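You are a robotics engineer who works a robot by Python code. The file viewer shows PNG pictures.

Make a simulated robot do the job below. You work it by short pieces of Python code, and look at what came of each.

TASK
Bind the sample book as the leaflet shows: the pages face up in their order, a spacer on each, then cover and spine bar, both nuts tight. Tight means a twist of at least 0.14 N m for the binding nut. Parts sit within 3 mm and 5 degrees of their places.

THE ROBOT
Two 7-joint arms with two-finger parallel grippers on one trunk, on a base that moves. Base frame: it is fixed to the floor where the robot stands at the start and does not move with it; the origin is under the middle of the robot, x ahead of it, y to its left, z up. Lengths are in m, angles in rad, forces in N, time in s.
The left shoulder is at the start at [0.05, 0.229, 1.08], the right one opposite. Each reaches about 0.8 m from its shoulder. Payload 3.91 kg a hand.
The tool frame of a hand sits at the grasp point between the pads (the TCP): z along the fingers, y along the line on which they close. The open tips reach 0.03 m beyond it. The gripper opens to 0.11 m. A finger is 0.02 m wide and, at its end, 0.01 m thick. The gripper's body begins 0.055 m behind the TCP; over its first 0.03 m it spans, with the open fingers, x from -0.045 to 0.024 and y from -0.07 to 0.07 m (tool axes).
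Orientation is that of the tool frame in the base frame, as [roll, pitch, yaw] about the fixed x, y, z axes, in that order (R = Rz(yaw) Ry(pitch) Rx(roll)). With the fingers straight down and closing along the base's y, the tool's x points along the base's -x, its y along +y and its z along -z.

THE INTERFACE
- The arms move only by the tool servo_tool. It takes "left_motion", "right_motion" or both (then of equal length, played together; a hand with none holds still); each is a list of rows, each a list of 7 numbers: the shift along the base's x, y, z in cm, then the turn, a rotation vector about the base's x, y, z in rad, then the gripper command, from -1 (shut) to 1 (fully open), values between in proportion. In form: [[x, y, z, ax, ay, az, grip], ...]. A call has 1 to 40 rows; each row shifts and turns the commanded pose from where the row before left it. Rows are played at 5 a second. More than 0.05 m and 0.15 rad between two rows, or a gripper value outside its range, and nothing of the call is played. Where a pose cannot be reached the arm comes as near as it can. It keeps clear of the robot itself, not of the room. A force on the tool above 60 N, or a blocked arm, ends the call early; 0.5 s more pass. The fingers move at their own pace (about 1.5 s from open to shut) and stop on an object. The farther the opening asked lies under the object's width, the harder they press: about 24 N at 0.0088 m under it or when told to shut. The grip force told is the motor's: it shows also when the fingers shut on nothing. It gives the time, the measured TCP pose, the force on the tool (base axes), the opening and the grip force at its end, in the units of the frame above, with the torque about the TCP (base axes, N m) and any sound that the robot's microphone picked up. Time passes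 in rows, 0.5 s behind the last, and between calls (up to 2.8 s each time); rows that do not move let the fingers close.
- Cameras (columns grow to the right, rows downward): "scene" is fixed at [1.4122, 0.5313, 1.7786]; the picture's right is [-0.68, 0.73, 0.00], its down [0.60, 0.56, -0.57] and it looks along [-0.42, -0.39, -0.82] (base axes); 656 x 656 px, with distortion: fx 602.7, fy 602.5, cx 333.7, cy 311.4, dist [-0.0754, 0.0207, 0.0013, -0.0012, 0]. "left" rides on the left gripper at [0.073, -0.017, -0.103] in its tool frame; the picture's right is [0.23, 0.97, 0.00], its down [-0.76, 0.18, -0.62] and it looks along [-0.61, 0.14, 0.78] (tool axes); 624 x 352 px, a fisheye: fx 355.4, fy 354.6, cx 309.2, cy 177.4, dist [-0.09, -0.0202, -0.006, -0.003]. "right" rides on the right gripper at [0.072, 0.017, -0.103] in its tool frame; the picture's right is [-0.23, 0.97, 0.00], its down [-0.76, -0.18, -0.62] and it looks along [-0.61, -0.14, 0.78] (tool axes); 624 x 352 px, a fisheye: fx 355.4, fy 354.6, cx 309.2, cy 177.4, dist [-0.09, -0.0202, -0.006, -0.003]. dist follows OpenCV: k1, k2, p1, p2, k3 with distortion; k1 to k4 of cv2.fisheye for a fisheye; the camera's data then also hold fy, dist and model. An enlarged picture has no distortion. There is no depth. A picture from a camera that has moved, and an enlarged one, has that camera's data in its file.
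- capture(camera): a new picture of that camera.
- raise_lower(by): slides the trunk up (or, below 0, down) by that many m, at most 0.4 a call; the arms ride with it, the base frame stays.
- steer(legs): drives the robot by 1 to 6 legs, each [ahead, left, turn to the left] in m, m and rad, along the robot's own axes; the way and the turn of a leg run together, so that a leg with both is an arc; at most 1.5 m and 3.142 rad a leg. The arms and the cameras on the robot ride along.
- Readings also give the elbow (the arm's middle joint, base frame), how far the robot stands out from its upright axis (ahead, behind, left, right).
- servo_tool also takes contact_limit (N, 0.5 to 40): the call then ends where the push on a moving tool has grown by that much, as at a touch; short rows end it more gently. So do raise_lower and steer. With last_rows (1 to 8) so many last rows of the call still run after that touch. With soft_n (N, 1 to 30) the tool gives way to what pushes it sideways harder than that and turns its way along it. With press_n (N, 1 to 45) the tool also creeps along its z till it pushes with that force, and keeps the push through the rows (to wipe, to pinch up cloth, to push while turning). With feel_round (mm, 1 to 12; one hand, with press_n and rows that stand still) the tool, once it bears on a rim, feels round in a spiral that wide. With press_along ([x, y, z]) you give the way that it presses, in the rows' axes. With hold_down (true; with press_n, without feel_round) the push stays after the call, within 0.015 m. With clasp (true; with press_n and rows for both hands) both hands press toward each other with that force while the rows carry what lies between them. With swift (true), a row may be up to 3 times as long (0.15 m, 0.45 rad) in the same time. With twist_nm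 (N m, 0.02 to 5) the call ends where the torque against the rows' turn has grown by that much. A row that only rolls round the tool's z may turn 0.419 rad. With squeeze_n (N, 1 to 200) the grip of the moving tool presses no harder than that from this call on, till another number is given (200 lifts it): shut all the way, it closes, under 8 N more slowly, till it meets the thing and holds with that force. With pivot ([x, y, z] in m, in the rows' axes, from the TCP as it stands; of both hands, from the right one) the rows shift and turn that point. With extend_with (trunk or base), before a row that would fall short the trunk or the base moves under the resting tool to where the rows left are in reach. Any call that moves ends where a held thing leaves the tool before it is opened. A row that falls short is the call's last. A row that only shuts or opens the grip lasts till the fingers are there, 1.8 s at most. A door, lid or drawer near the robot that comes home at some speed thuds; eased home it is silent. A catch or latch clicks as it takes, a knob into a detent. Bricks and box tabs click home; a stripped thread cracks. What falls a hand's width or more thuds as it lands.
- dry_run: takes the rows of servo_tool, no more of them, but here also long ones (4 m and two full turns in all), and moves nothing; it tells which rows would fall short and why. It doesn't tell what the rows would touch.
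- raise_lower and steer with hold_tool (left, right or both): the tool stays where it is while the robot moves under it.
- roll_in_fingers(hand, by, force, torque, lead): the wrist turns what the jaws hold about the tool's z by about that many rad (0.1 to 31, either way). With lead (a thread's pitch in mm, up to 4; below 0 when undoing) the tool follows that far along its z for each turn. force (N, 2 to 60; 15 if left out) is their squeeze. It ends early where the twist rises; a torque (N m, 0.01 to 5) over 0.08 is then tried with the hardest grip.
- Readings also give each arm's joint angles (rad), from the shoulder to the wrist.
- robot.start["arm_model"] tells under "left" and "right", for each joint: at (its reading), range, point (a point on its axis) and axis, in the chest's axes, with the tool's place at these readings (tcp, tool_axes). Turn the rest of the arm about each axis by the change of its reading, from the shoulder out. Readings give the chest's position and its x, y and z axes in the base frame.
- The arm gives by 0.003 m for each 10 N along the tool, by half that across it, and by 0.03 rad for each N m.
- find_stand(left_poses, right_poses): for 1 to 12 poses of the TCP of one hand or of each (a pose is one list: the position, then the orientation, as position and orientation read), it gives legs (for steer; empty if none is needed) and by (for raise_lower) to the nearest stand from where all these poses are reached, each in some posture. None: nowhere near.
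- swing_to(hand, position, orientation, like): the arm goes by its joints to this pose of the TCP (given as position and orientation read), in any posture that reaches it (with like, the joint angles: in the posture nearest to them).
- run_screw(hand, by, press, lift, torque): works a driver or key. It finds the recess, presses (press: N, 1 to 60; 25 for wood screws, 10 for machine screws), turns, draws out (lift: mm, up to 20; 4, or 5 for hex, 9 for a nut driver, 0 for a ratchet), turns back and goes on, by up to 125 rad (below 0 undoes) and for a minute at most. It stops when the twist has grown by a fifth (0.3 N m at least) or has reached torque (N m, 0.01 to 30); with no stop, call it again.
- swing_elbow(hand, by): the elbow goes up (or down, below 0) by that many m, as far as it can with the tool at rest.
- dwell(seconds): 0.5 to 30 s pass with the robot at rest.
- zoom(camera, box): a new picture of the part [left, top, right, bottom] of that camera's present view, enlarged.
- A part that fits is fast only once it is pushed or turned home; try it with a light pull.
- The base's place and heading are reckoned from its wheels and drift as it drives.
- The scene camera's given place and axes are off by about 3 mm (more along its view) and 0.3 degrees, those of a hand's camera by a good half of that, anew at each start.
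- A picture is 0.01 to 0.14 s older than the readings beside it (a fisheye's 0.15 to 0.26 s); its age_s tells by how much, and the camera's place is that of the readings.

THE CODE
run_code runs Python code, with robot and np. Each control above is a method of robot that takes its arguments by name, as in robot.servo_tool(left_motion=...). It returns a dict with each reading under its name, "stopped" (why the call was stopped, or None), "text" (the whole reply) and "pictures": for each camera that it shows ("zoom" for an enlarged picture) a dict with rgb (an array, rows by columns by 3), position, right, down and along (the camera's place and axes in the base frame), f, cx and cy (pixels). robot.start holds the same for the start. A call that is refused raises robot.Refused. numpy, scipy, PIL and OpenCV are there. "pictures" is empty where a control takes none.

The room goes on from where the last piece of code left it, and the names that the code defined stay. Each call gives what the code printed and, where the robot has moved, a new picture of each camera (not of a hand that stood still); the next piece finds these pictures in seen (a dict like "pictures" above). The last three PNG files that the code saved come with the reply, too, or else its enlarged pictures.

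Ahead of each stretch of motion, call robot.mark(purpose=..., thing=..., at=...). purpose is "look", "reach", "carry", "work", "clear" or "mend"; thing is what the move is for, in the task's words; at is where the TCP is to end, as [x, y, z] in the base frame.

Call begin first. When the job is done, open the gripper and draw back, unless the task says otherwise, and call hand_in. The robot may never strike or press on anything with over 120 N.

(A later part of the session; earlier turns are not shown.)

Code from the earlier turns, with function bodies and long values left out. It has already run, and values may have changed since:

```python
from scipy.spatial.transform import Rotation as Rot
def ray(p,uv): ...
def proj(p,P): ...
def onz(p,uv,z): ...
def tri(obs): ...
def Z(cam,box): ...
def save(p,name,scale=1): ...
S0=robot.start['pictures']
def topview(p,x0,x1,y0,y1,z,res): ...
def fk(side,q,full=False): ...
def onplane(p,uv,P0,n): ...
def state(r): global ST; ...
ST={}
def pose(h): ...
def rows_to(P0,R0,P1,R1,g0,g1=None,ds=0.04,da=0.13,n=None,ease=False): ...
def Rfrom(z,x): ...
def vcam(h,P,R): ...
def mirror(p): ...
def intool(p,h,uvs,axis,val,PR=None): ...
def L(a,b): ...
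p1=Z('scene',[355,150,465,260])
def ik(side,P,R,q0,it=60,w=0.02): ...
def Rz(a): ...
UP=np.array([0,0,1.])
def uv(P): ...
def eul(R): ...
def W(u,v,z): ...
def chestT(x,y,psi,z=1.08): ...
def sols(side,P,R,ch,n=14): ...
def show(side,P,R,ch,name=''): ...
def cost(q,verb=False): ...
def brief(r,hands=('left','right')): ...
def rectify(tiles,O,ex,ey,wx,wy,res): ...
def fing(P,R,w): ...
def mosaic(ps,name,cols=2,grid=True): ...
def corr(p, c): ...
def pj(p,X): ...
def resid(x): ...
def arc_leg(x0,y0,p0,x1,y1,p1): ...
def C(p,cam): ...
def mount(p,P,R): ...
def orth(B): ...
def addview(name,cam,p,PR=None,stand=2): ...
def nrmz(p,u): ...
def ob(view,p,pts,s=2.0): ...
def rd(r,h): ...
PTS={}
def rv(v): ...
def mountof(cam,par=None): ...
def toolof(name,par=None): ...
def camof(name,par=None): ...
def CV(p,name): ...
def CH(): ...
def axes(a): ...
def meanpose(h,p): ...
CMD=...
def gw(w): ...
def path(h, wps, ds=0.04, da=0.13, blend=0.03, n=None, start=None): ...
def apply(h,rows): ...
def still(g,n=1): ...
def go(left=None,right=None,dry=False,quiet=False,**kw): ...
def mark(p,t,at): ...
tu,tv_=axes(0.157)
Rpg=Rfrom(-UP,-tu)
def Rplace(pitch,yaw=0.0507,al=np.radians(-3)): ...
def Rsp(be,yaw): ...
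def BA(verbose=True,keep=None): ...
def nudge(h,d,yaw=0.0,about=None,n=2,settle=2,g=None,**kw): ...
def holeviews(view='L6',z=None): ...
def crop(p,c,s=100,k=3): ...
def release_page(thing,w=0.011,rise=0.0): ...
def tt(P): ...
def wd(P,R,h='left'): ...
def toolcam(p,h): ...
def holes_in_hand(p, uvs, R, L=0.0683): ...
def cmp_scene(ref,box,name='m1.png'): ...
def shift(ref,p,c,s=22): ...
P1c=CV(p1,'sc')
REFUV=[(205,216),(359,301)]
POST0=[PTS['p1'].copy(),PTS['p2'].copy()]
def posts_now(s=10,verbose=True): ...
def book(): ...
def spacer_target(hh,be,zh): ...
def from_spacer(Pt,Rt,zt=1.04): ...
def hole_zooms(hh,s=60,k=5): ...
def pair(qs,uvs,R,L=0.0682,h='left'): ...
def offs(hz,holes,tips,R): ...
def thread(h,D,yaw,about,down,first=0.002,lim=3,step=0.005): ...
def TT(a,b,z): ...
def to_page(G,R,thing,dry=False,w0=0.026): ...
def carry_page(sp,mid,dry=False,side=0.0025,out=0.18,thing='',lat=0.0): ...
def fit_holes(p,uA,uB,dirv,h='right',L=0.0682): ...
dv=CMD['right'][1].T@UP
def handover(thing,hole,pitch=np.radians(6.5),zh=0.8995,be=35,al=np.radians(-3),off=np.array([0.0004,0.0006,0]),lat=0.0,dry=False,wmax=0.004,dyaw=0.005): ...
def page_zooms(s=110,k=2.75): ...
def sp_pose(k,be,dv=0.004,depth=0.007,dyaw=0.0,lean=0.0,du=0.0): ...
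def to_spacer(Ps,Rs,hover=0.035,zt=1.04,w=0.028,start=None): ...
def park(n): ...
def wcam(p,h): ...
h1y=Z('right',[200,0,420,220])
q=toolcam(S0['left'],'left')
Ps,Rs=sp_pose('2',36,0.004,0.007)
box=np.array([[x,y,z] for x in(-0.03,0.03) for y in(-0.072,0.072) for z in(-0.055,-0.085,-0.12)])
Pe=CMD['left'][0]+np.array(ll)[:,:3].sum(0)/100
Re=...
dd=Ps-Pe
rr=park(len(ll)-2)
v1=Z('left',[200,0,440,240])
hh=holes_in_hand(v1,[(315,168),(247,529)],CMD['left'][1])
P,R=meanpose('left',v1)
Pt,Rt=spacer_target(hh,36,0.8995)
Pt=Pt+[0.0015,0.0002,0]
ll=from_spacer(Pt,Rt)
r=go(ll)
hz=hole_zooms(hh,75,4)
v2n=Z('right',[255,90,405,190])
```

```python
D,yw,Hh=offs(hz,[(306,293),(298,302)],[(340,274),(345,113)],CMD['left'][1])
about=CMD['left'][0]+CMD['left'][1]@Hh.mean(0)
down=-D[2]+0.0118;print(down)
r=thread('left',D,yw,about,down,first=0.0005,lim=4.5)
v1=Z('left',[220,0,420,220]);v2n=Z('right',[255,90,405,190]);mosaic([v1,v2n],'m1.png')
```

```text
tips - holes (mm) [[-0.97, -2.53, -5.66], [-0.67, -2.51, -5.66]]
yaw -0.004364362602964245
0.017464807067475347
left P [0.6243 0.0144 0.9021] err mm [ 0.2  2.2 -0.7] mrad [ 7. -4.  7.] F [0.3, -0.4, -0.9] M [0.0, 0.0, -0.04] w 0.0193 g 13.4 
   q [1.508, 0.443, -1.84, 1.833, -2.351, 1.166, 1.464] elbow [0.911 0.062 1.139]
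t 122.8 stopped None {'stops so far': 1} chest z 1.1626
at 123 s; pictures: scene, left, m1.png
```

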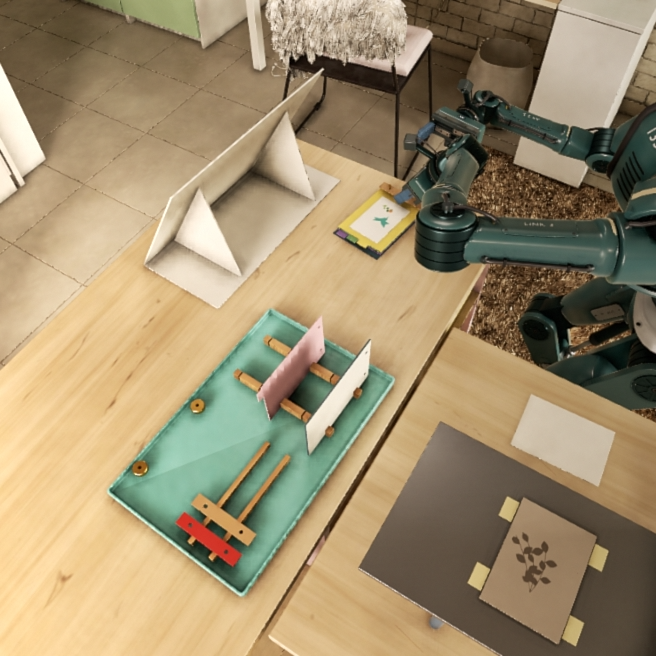

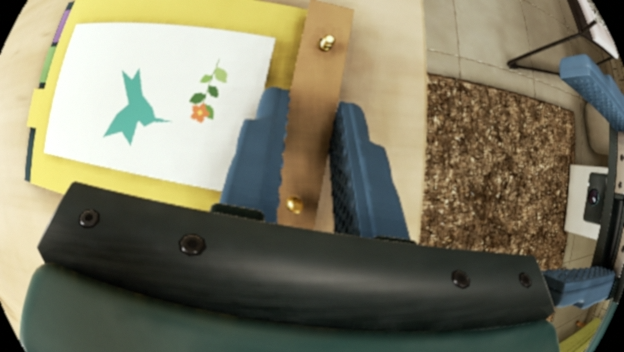

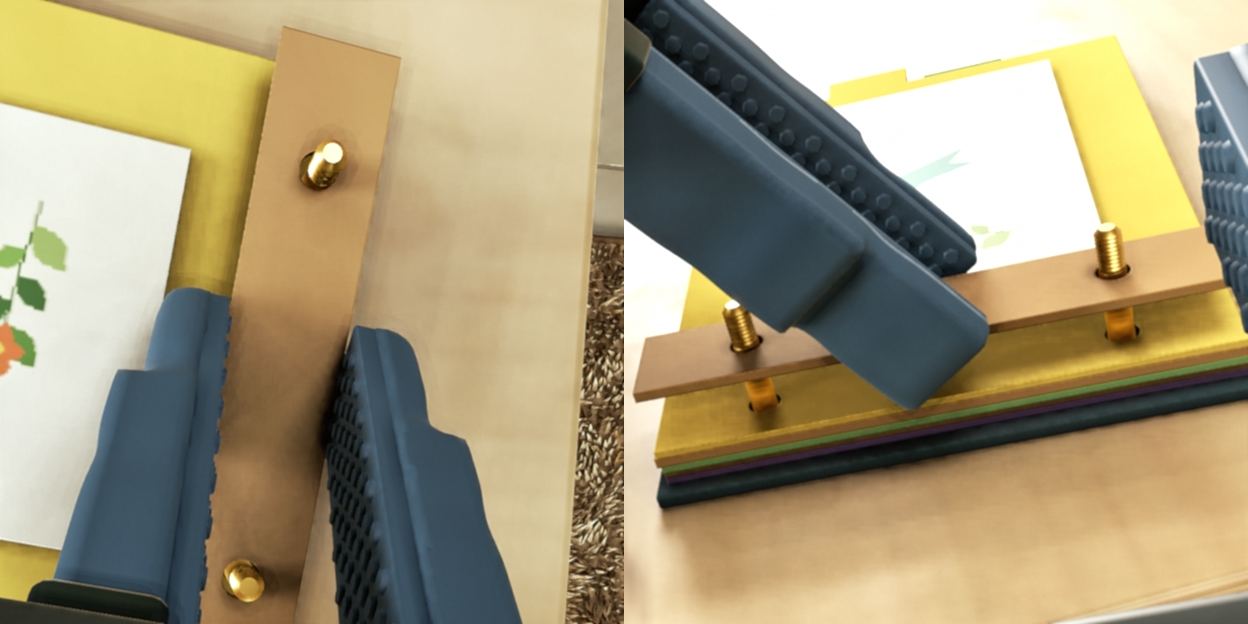

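```python
G=TT(1.0951,-0.0284+0.0025,0.9755)
to_page(G,Rpg,'pink page',dry=True)
r=to_page(G,Rpg,'pink page')
pn=Z('scene',[355,150,465,260])
```

```text
20 every row is in reach
t 123.4 stopped None {'left_mean force': [0.2, -0.2, -0.17], 'right_mean force': [-0.18, 0.33, 0.26], 'stops so far': 1} chest z 1.1626
left P [1.0866 0.1468 0.9747] err mm [ 0.9  1.2 -0.8] mrad [-1. -7. -1.] F [-0.2, 0.6, 0.3] M [-0.03, -0.02, 0.0] w 0.0179 g 0.1 
   q [1.733, 1.176, -1.817, 1.199, -1.484, 1.501, -1.632] elbow [1.071 0.217 1.182]
right P [ 0.6035 -0.0011  0.9738] err mm [ 0.2 -0.7 -1.2] mrad [-10.   1.  -1.] F [0.6, 0.7, 0.2] M [0.01, -0.01, -0.01] w 0.0405 g 0.0 
   q [0.489, 0.145, -0.386, 1.442, -1.368, 1.028, -1.288] elbow [0.296 0.177 0.902]
t 127.9 stopped None {'stops so far': 1} chest z 1.1641
left P [1.0867 0.1463 0.9748] err mm [ 1.   0.7 -0.7] mrad [-3. -8. -1.] F [-0.3, -0.8, -0.3] M [-0.12, -0.03, 0.01] w 0.0024 g 23.9 
   q [1.733, 1.176, -1.817, 1.201, -1.484, 1.499, -1.63] elbow [1.071 0.217 1.182]
t 128.4 stopped None {'left_mean force': [0.05, -0.26, -0.04], 'right_mean force': [-0.24, -0.18, 0.37], 'stops so far': 1} chest z 1.1641
at 128 s; pictures: scene, right, left, 370_zoom.png
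```

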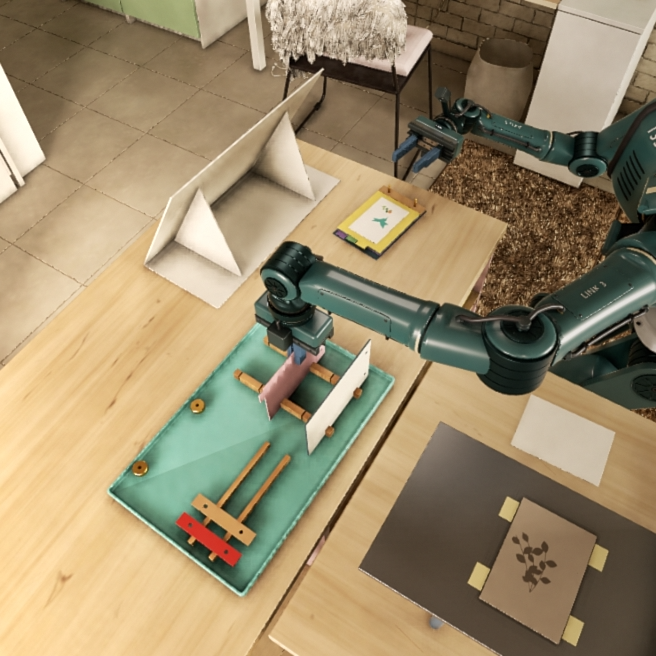

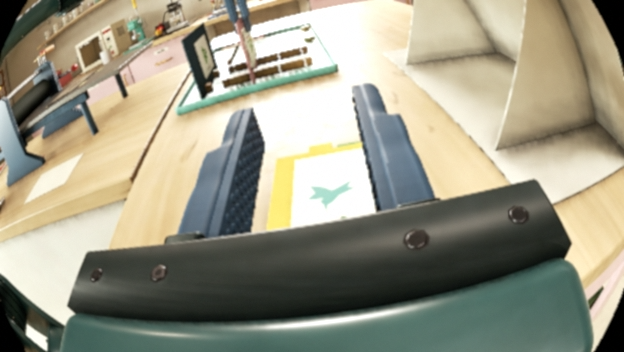

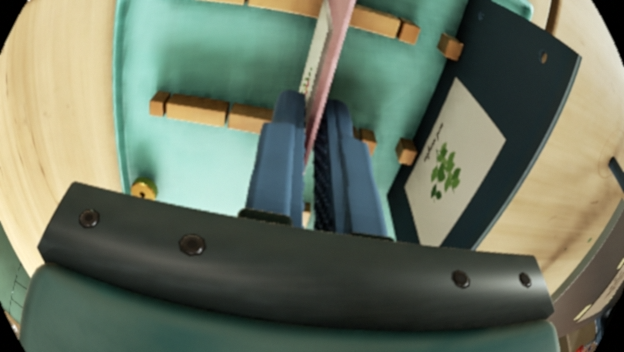

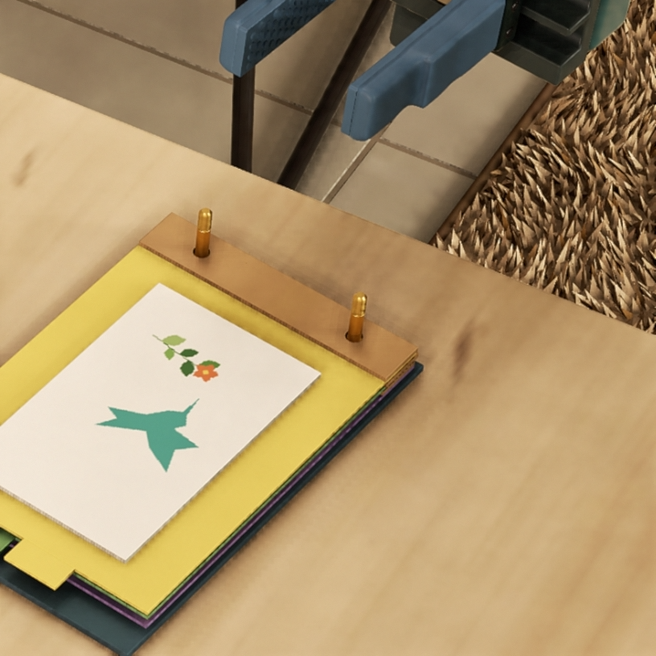

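```python
POST=posts_now();print(book())
carry_page(0.0735,0.057,dry=True,side=-0.001,out=0.16,lat=-0.002)
r=carry_page(0.0735,0.057,thing='pink page',side=-0.001,out=0.16,lat=-0.002)
h1p=Z('right',[200,0,420,220]);mosaic([h1y,h1p],'m1.png')
```

```text
[-0.25 -1.25] 0.87 [-0.4 -0.5  0. ]
[-14.25  -7.5 ] 0.5 [ 0.4 -6.1  0. ]
(array([ 0.6266, -0.0031,  0.8938]), np.float64(0.04160060184283229))
20 every row is in reach
left P [0.687  0.0035 1.0315] err mm [ 0.2  1.7 -0.5] mrad [ 2. -9. -1.] F [-0.7, -0.3, -0.3] M [-0.01, 0.01, -0.01] w 0.0026 g 24.0 
   q [1.799, 0.389, -1.754, 1.332, -1.349, 1.536, -0.833] elbow [0.892 0.06  1.229]
t 132.5 stopped None {'stops so far': 1} chest z 1.1658
at 133 s; pictures: scene, left, m1.png
```

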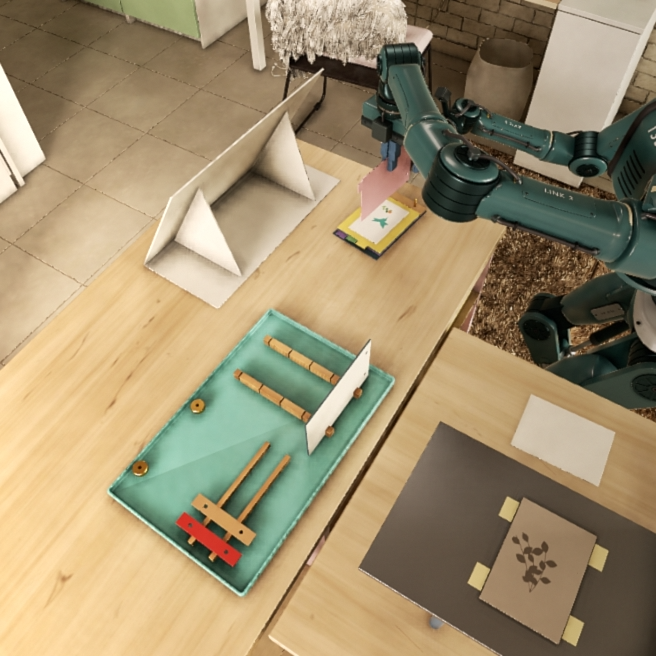

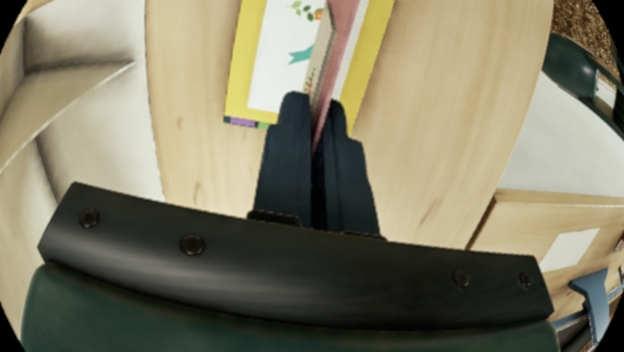

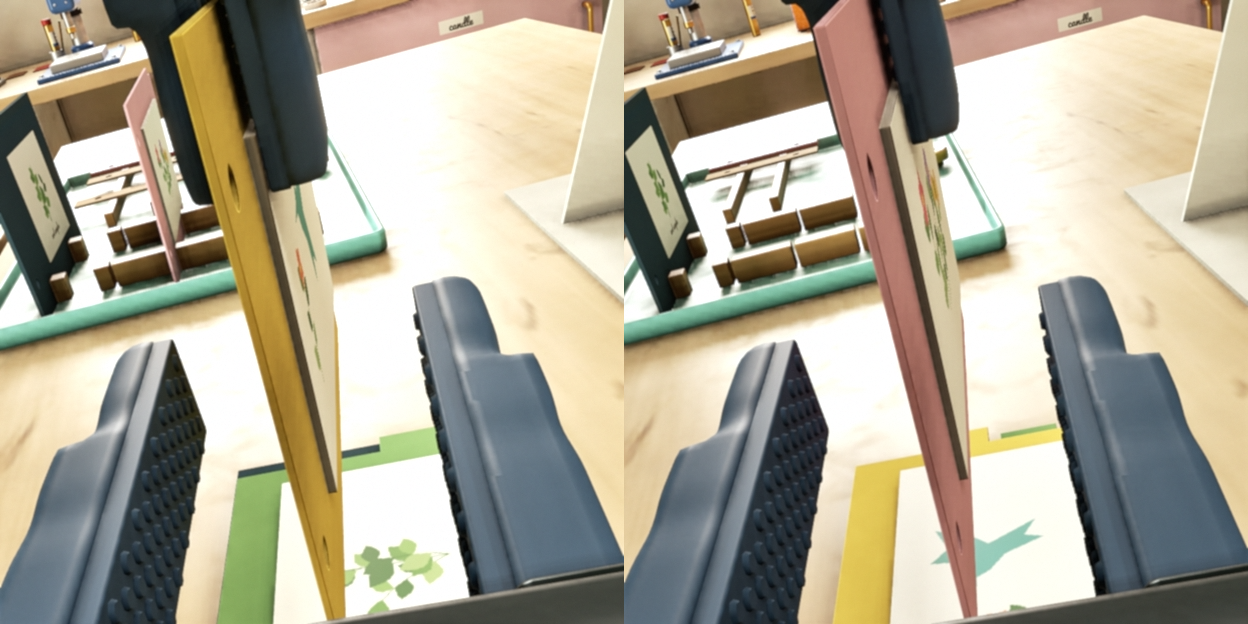

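```python
def posts_from(shs):
    out=[]
    for c,X,sh in zip(REFUV,POST0,shs):
        a=onz(P1c,[c,np.array(c)+sh],X[2]-0.002);out.append(X+a[1]-a[0])
    return out
print(shift(p1,pn,(421,371),8),shift(p1,pn,(359,299),6))
POST=posts_from([(-0.25,-1.25),(0.5,-2.0)]);print(book())
hy=fit_holes(h1p,(335,538),(248,182),dv)
hole=np.array([hy[0]+0.0008,0,hy[2]-0.0006])
kw=dict(lat=0.0,pitch=np.radians(4.7),dyaw=0.002,zh=0.8990)
handover('pink page',hole,dry=True,**kw)
```

```text
(array([ 0.75, -2.5 ]), 0.9811394810676575) (array([ 0.5 , -2.25]), 0.7351680397987366)
(array([ 0.6259, -0.0003,  0.8938]), np.float64(0.05816446711290727))
holes in hand [-0.6 -1.  24.4] res [ 4.2 -1.1 -3.2  0.9]
17 every row is in reach
at 133 s; pictures: scene
```

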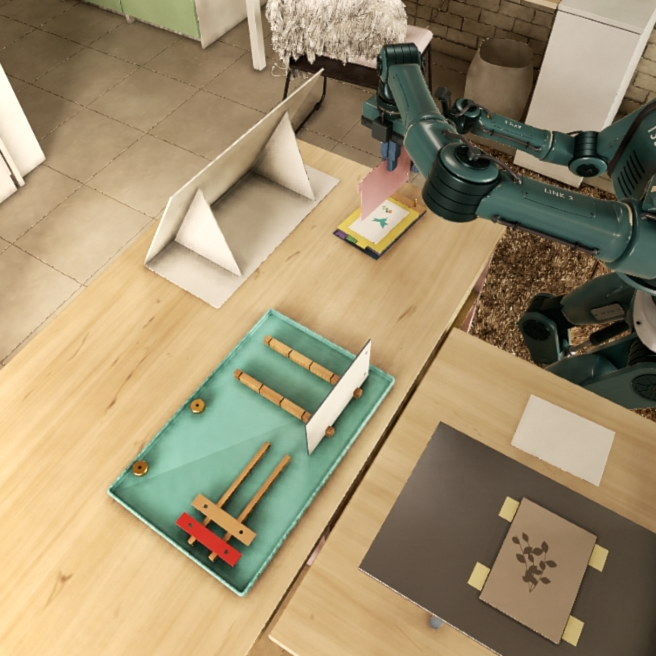

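```python
hole=np.array([0.0008,0,0.0222])
r=handover('pink page',hole,**kw)
hz=page_zooms();u3=Z('right',[190,0,320,110]);save(u3,'m2.png')
```

```text
right P [ 0.6035 -0.0007  0.9739] err mm [ 0.2 -0.3 -1.1] mrad [-5.  1.  1.] F [0.5, 1.7, 0.1] M [0.08, 0.06, 0.04] w 0.001 g 23.5 
   q [0.489, 0.145, -0.386, 1.438, -1.367, 1.03, -1.288] elbow [0.293 0.177 0.903]
t 133.5 stopped None {'left_mean force': [-0.16, -0.25, -0.2], 'right_mean force': [0.24, 0.32, -0.1], 'stops so far': 1} chest z 1.1658
left F [-1.2, -2.3, -0.4] [-0.18, -0.04, 0.08]
left P [0.6127 0.0129 0.9955] err mm [-0.6  1.8  0.5] mrad [ 2.  2. -0.] F [0.9, -0.7, 0.0] M [-0.01, 0.01, 0.0] w 0.0699 g 0.1 
   q [1.792, 0.422, -1.861, 1.873, -2.054, 1.171, 1.431] elbow [0.902 0.063 1.221]
right P [ 0.6058 -0.0045  0.8998] err mm [ 1.4 -1.5 -1. ] mrad [-1.  2. -2.] F [-0.1, 0.9, 0.4] M [0.0, 0.03, -0.01] w 0.001 g 23.5 
   q [0.501, 0.105, -0.375, 1.244, -1.447, 1.148, -2.978] elbow [0.309 0.173 0.903]
t 138.1 stopped None {'left_mean force': [0.4, -0.16, 0.34], 'right_mean force': [-0.64, -0.07, 0.02], 'stops so far': 1} chest z 1.1625
at 138 s; pictures: scene, right, left, m1.png, m2.png
```

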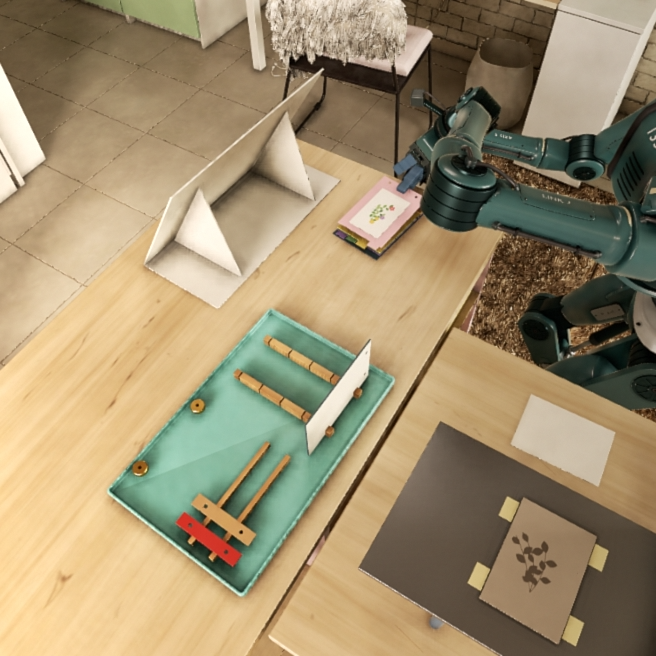

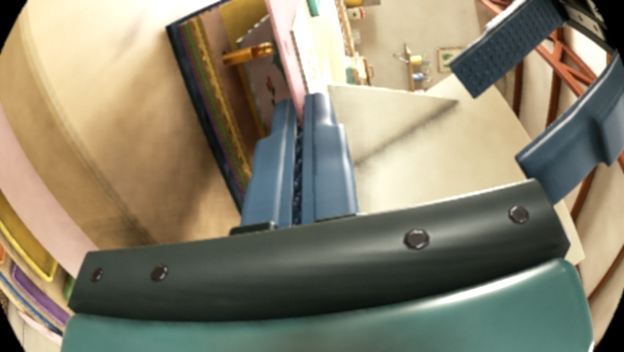

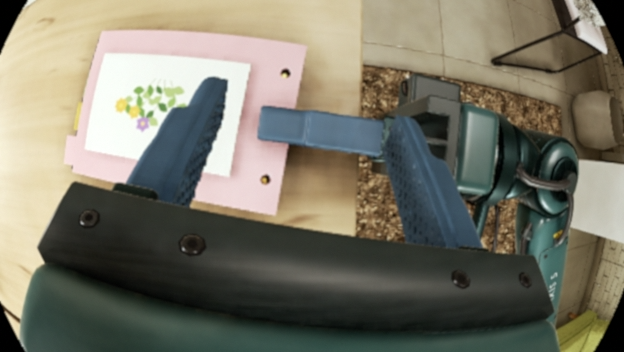

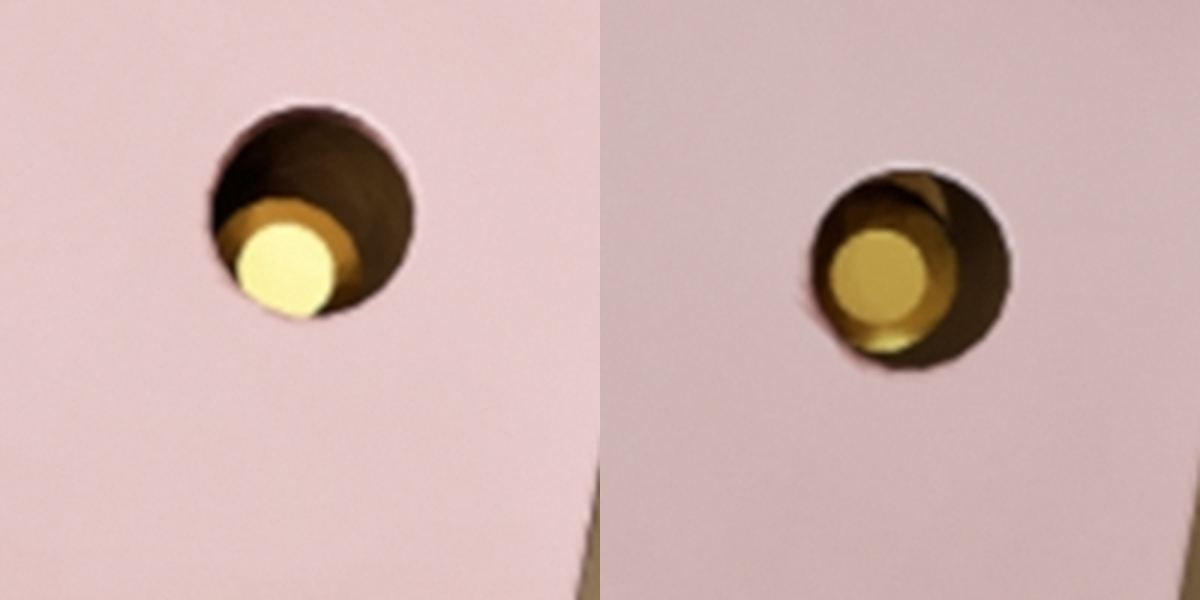

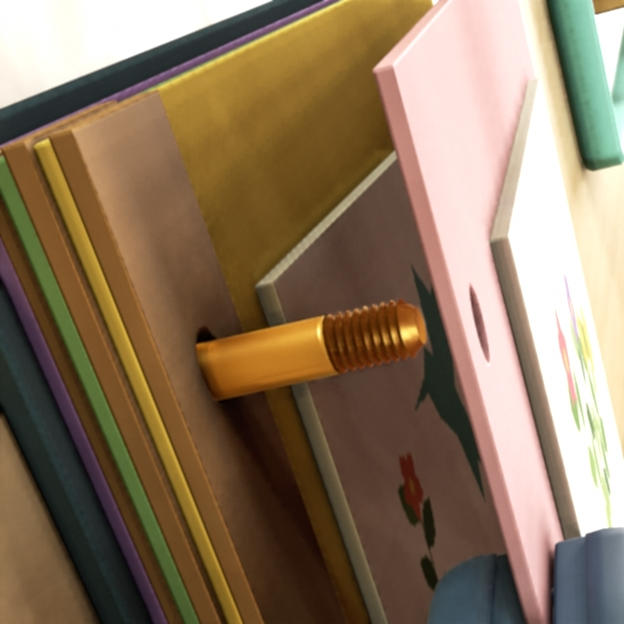

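```python
D,yw,Hh=offs(hz,[(312,211),(310,269)],[(285,271),(278,275)],CMD['left'][1])
about=CMD['right'][0]+CMD['right'][1]@hole
down=-D[2]+0.0062;print(down)
r=thread('right',D,yw,about,down,first=0.001,step=0.004,lim=4)
hz=page_zooms();u3=Z('right',[170,0,370,200]);save(u3,'m2.png')
```

```text
tips - holes (mm) [[0.35, 0.81, -5.24], [0.81, 0.84, -5.24]]
yaw -0.006717986839309832
0.011444971172922851
right P [ 0.6058 -0.0012  0.8895] err mm [0.9 0.8 0.1] mrad [-1.  4. -4.] F [0.9, 0.1, 0.0] M [0.0, 0.04, 0.0] w 0.001 g 23.6 
   q [0.471, 0.063, -0.314, 1.225, -1.504, 1.182, -3.007] elbow [0.318 0.178 0.897]
t 139.6 stopped None {'stops so far': 1} chest z 1.1654
at 140 s; pictures: scene, right, m1.png, m2.png
```

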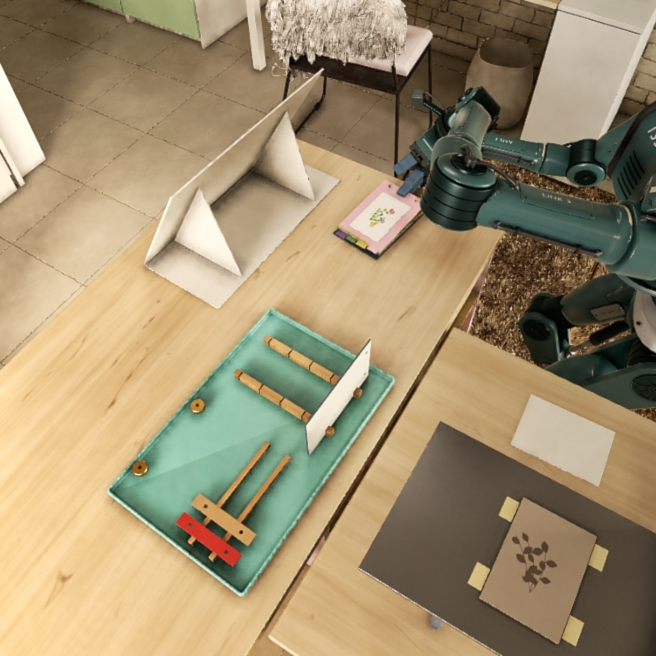

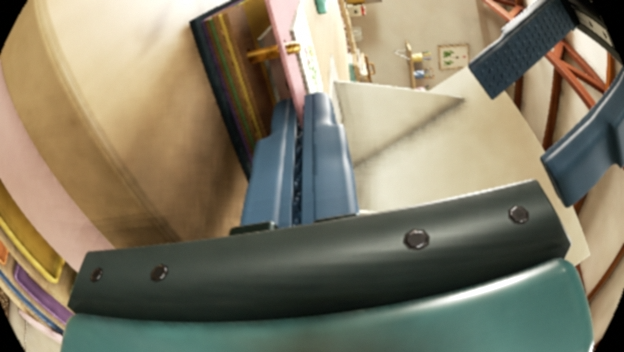

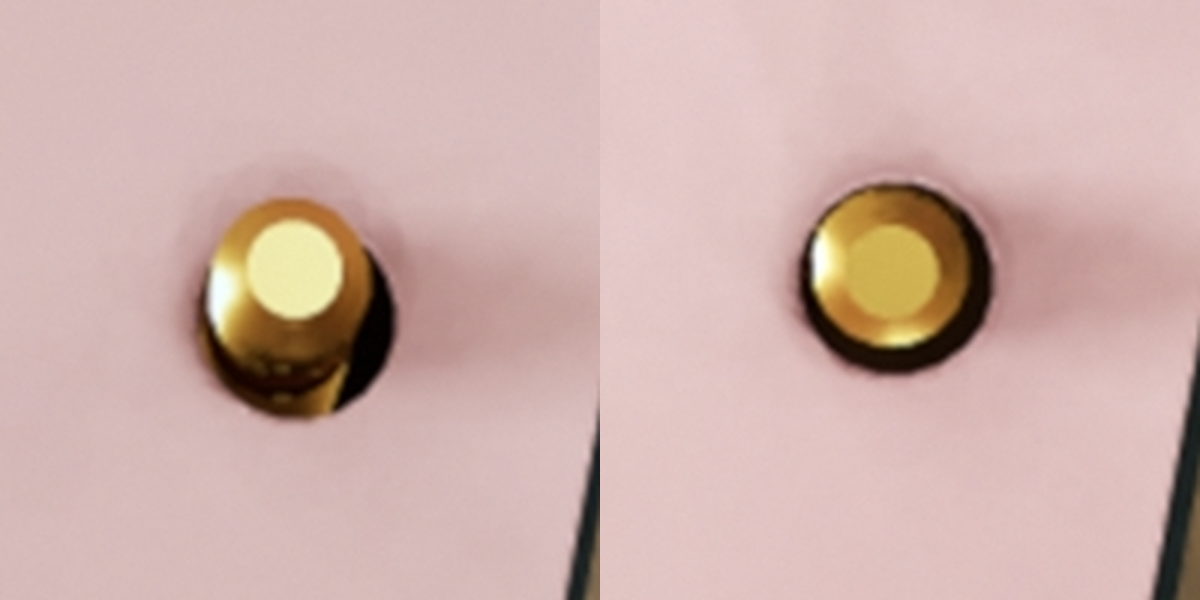

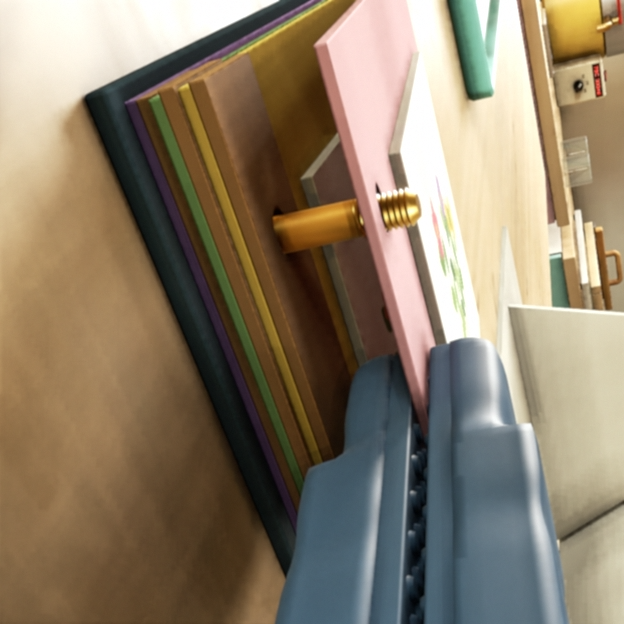

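```python
r=release_page('pink page',w=0.0062,rise=0.0005)
u3=Z('right',[150,0,330,150]);u5=Z('left',[70,10,340,230]);mosaic([u3,u5],'m1.png')
Ps,Rs=sp_pose('4',46,0.006,0.0055,np.radians(7),np.radians(3.5),du=-0.0025);print(wd(Ps,Rs))
ll=to_spacer(Ps,Rs,hover=0.018,w=0.030)+still(gw(0.030),2)
rr=park(len(ll)-2)
go(ll+rows_to(Ps+0.018*UP,Rs,Ps,Rs,gw(0.030)),rr,dry=True)
```

```text
right P [ 0.5627 -0.0059  0.8922] err mm [ 2.4  0.8 -1.4] mrad [-1.  4. -4.] F [0.4, 0.1, 0.2] M [0.01, 0.01, 0.0] w 0.0058 g 0.0 
   q [0.44, 0.147, -0.276, 1.286, -1.454, 1.236, -2.993] elbow [0.294 0.189 0.894]
t 142.1 stopped None {'left_mean force': [0.03, 0.22, 0.18], 'right_mean force': [-0.15, 0.14, -0.06], 'stops so far': 1} chest z 1.1654
0.6076635700112942
25 every row is in reach
at 142 s; pictures: scene, right, m1.png
```

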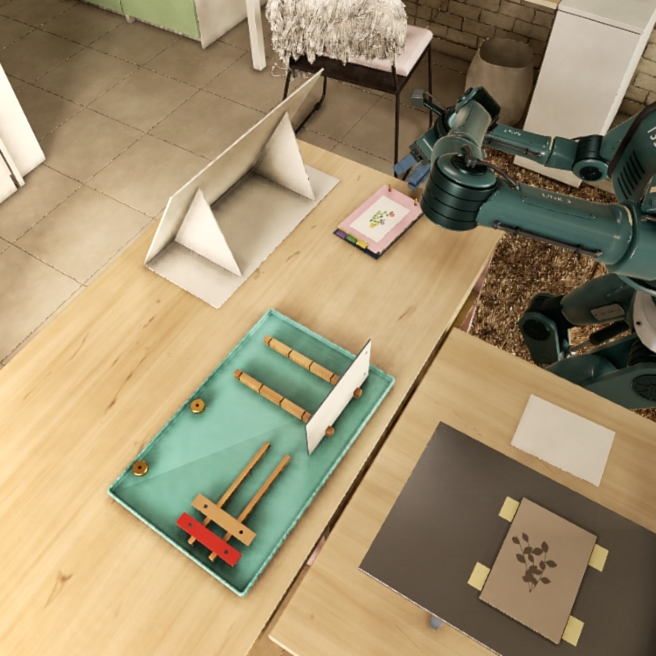

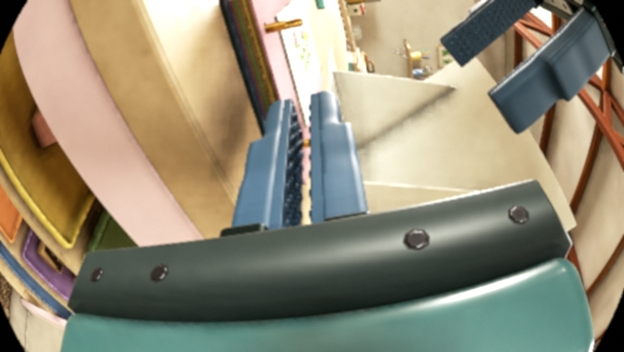

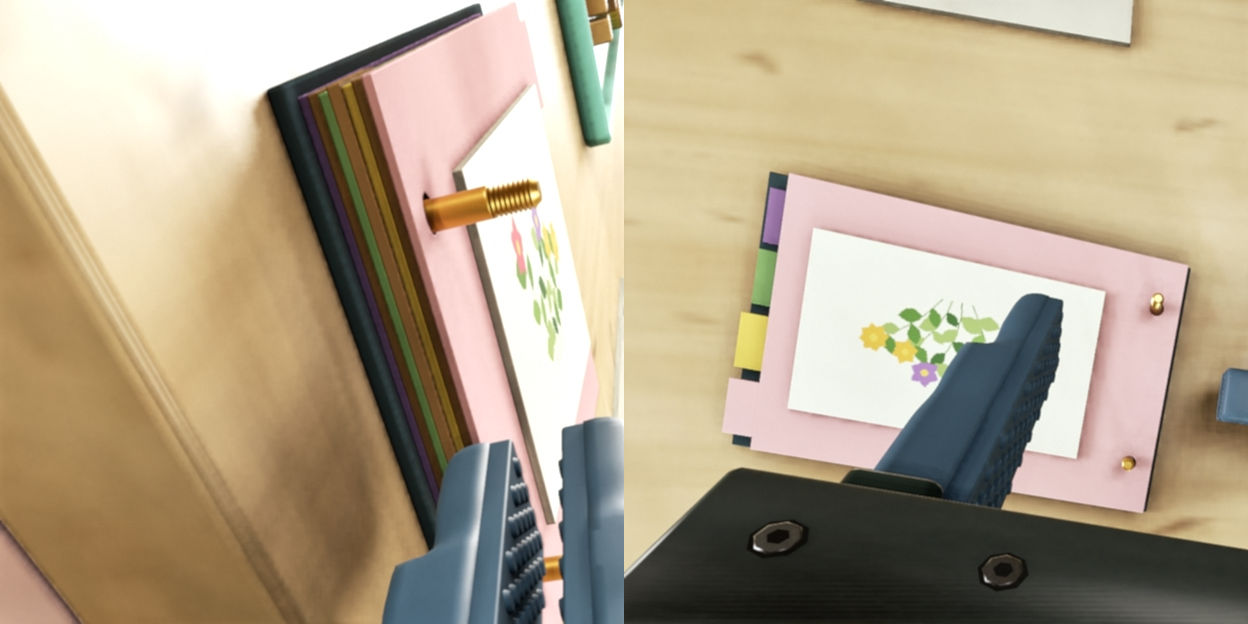

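```python
mark('reach','spacer',Ps)
r=go(ll,rr)
v1=Z('left',[190,10,410,230]);save(v1,'m1.png')
q=wcam(v1,'left')
for k in '45': print(k,proj(q,[PTS['s%sa'%k],PTS['s%sb'%k]]).round(1).tolist())
P,R=meanpose('left',v1);print((Ps-P)*1000,(P-CMD['left'][0])*1000)
```

```text
left P [1.3226 0.2516 0.9198] err mm [-1.4  0.8  2.9] mrad [11.  6. -3.] F [0.2, 0.8, 0.7] M [-0.02, -0.01, 0.01] w 0.0311 g 0.0 
   q [1.401, 1.299, -2.126, 0.452, -0.106, 0.824, -1.37] elbow [1.085 0.254 1.138]
right P [ 0.5051 -0.0055  0.9445] err mm [ 0.1  0.5 -0.5] mrad [ 1.  3. -0.] F [-0.2, -0.2, -0.6] M [0.01, 0.01, 0.04] w 0.0745 g 0.0 
   q [0.372, 0.29, -0.234, 1.466, -1.237, 1.192, -1.377] elbow [0.251 0.212 0.894]
t 147.4 stopped None {'left_mean force': [0.14, -0.1, -0.13], 'right_mean force': [0.01, -0.11, 0.08], 'stops so far': 1} chest z 1.1652
4 [[366.7, 195.5], [266.8, 524.7]]
5 [[197.2, 138.1], [86.5, 470.7]]
[  0.9888  -1.2627 -19.8214] [-0.9888  1.2627  1.8214]
at 147 s; pictures: scene, right, left, m1.png
```

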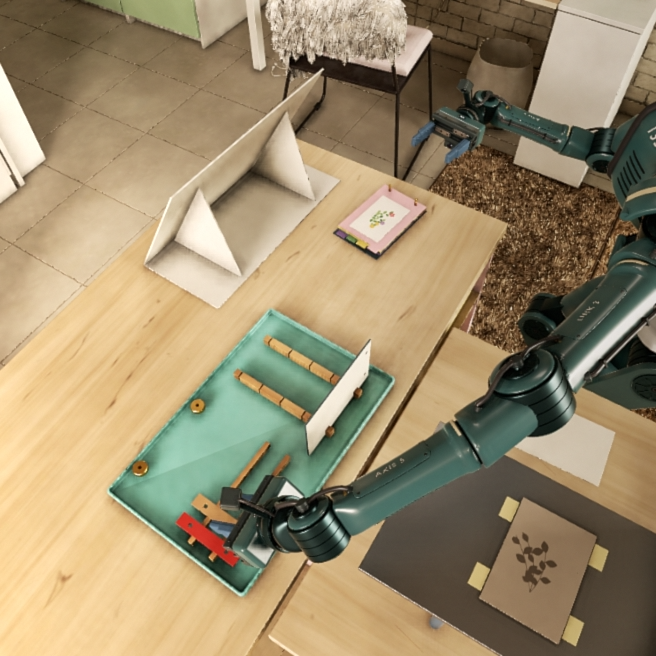

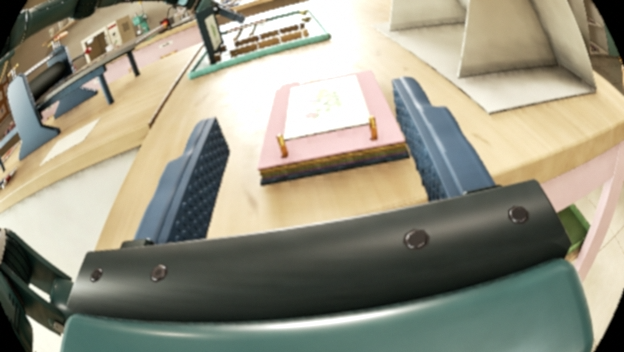

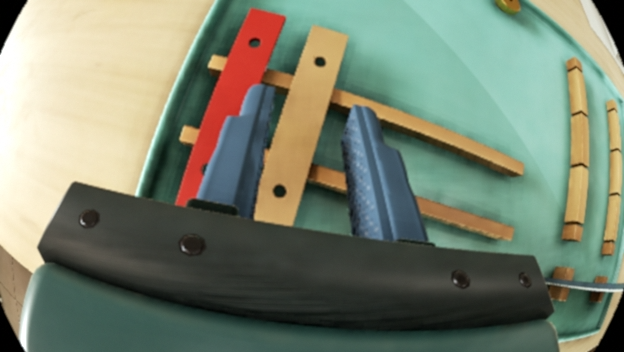

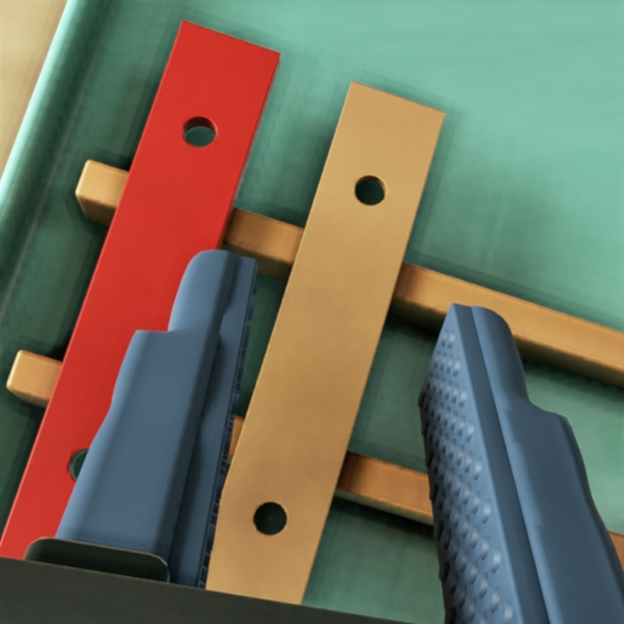

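```python
P,R=meanpose('left',v1)
h4=holes_in_hand(v1,[(370,190),(270,518)],R)@R.T   # relative to the TCP, base axes
q=toolcam(v1,'left');n=R.T@UP;b5=onplane(q,[(199,131),(279,53),(233,206)],R.T@(h4[0]+0.0007*UP),n)@R.T
d4=h4[1]-h4[0];y4=np.arctan2(-d4[0],d4[1]);u4,v4=axes(y4);c4=h4.mean(0)
print('yaw',y4,'top z',P[2]+c4[2],'bar edge u',((b5-c4)@u4*1000).round(1))
w=ST['left_gripper_width']
cor=(R@np.array([-0.01,0,0.03]));drop=(cor[2]-c4[2])+0.0066;print('drop',drop,'corner u,v',(cor-c4)@u4*1000,(cor-c4)@v4*1000)
for y in(-w/2,-w/2-0.0105):
    pts=np.array([[-0.01+0.0095,y,0.03],[-0.01,y,0.03],[-0.01,y,0.03-0.0095]])@R.T-drop*UP-c4
    print(np.stack([pts@u4,pts@v4,pts[:,2]],1).round(4).tolist())
```

```text
yaw 0.15506765014695906 top z 0.8778632140020063 bar edge u [35.3 25.3 24.5]
drop 0.019371598204638102 corner u,v -3.1383172182286505 8.947010922403154
[[0.0127, 0.0042, 0.0011], [0.0123, 0.0108, -0.0057], [0.0111, 0.0175, 0.0009]]
[[0.0231, 0.0055, 0.0017], [0.0227, 0.0121, -0.0051], [0.0215, 0.0188, 0.0016]]
at 147 s; pictures: none, as the robot has not moved
```

```python
d=0.0004*u4-0.0028*v4
P0,R0,g=CMD['left']
rows=rows_to(P0,R0,P0+d-0.006*UP,R0,g,n=2)+rows_to(P0,R0,P0-0.014*UP,R0,g,n=4)
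r=go(rows,contact_limit=4)
if not r['stopped']:
    r=go(still(-1)+still(-1,2),squeeze_n=14)
v1=Z('left',[200,0,440,240]);save(v1,'m1.png')
```

```text
left P [1.3244 0.25   0.8976] err mm [-0.4  1.9  0.7] mrad [10.  4.  0.] F [0.1, -0.2, 0.0] M [0.03, 0.0, -0.02] w 0.0311 g 0.0 
   q [1.201, 1.194, -2.047, 0.253, 0.038, 0.897, -1.429] elbow [1.072 0.233 1.11 ]
t 149.0 stopped None {'stops so far': 1} chest z 1.1652
left P [1.3242 0.2497 0.898 ] err mm [-0.6  1.6  1.1] mrad [ 5. -3.  5.] F [0.0, -0.4, -0.5] M [0.01, -0.02, 0.02] w 0.019 g 13.1 
   q [1.216, 1.211, -2.047, 0.293, 0.031, 0.873, -1.438] elbow [1.075 0.233 1.112]
t 150.4 stopped None {'left_mean force': [-0.08, 0.08, 0.32], 'right_mean force': [0.02, -0.03, -0.18], 'stops so far': 1} chest z 1.1652
at 150 s; pictures: scene, left, m1.png
```

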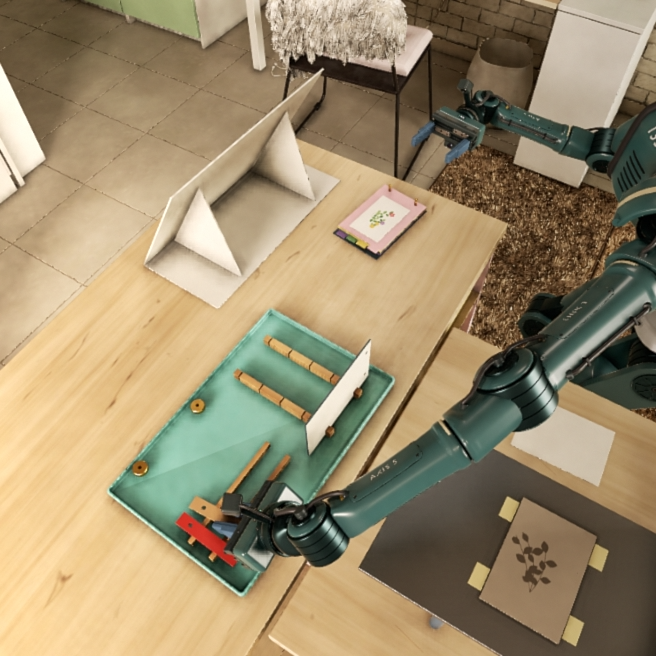

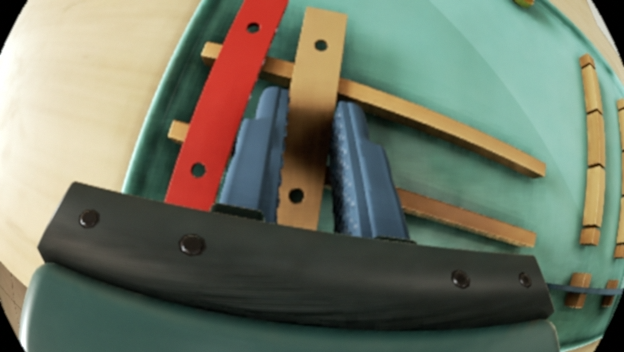

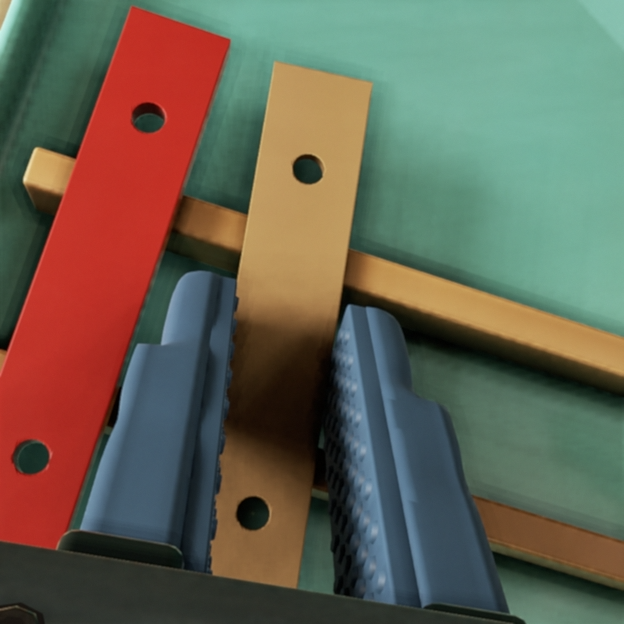

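```python
pn=Z('scene',[355,150,465,260]);print(shift(p1,pn,(421,371),8))
POST=posts_now();print(book())
P,R=meanpose('left',v1)
hh=holes_in_hand(v1,[(308,169),(253,513)],R);print(hh*1000,P+hh@R.T)
def spacer_target(hh,be,zh,lean=0.0):
    pm,byaw=book();u_,v_=axes(byaw);R=rv(-v_*lean)@Rsp(be,byaw);d=R@(hh[1]-hh[0]);d/=np.linalg.norm(d)
    ax=np.cross(d,v_);R=rv(ax)@R;print('trim',ax)
    Hm=pm.copy();Hm[2]=zh;return Hm-R@hh.mean(0),R
Pt,Rt=spacer_target(hh,46,0.8995,np.radians(1.2));Pt=Pt+[0.0006,-0.0012,0]
ll=from_spacer(Pt,Rt);go(ll,dry=True)
```

```text
(array([ 3.25, -3.5 ]), 0.9764704704284668)
[ 2.25 -2.75] 0.84 [-1.7 -0.3  0. ]
[ 2.75 -3.25] 0.74 [-1.9 -0.3 -0. ]
(array([ 0.6247, -0.0001,  0.8938]), np.float64(0.05547129914375691))
[[ 24.6522  -0.5519  53.7187]
 [-22.5915   0.0018   4.3971]] [[1.3423 0.1969 0.8786]
 [1.3228 0.2623 0.8786]]
trim [-0.0039 -0.0002 -0.0082]
28 every row is in reach
at 150 s; pictures: scene, 404_zoom.png, 405_zoom.png
```

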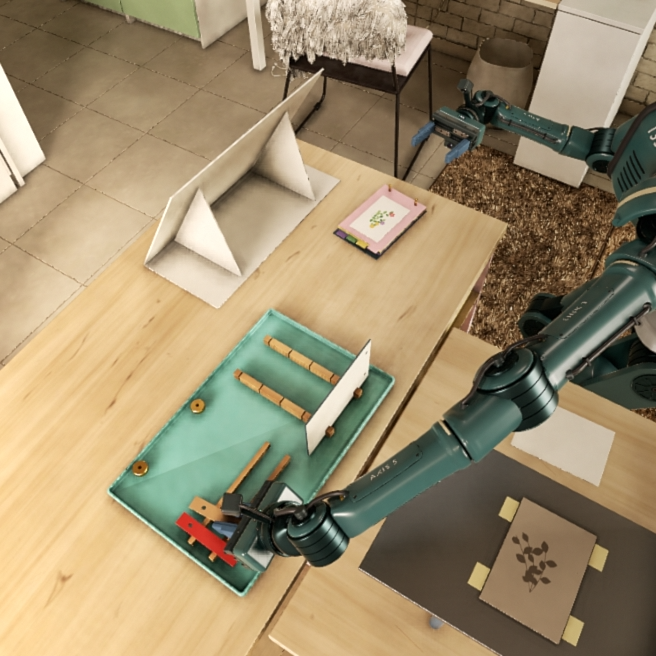

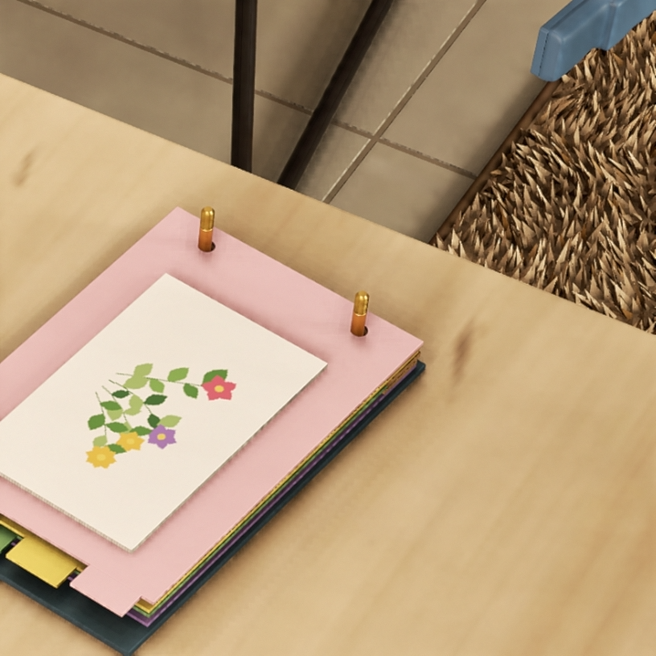

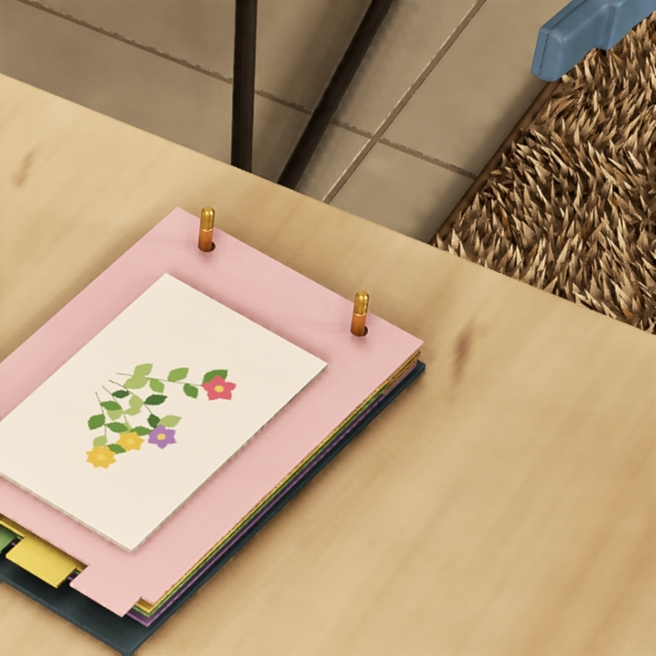

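```python
mark('carry','spacer',Pt-0.014*UP)
r=go(ll)
hz=hole_zooms(hh,75,4);v2n=Z('right',[255,90,405,190]);save(v2n,'m2.png')
```

```text
left P [0.6257 0.0218 0.9188] err mm [ 2.1  1.5 -0. ] mrad [11.  2. -6.] F [0.3, 0.2, 0.4] M [0.01, 0.01, -0.03] w 0.019 g 13.0 
   q [1.607, 0.445, -1.991, 1.953, -2.566, 1.157, 1.689] elbow [0.911 0.06  1.17 ]
t 156.4 stopped None {'left_mean force': [-0.16, -0.21, -0.4], 'right_mean force': [-0.3, -0.17, -0.22], 'stops so far': 1} chest z 1.1673
at 156 s; pictures: scene, left, m1.png, m2.png
```

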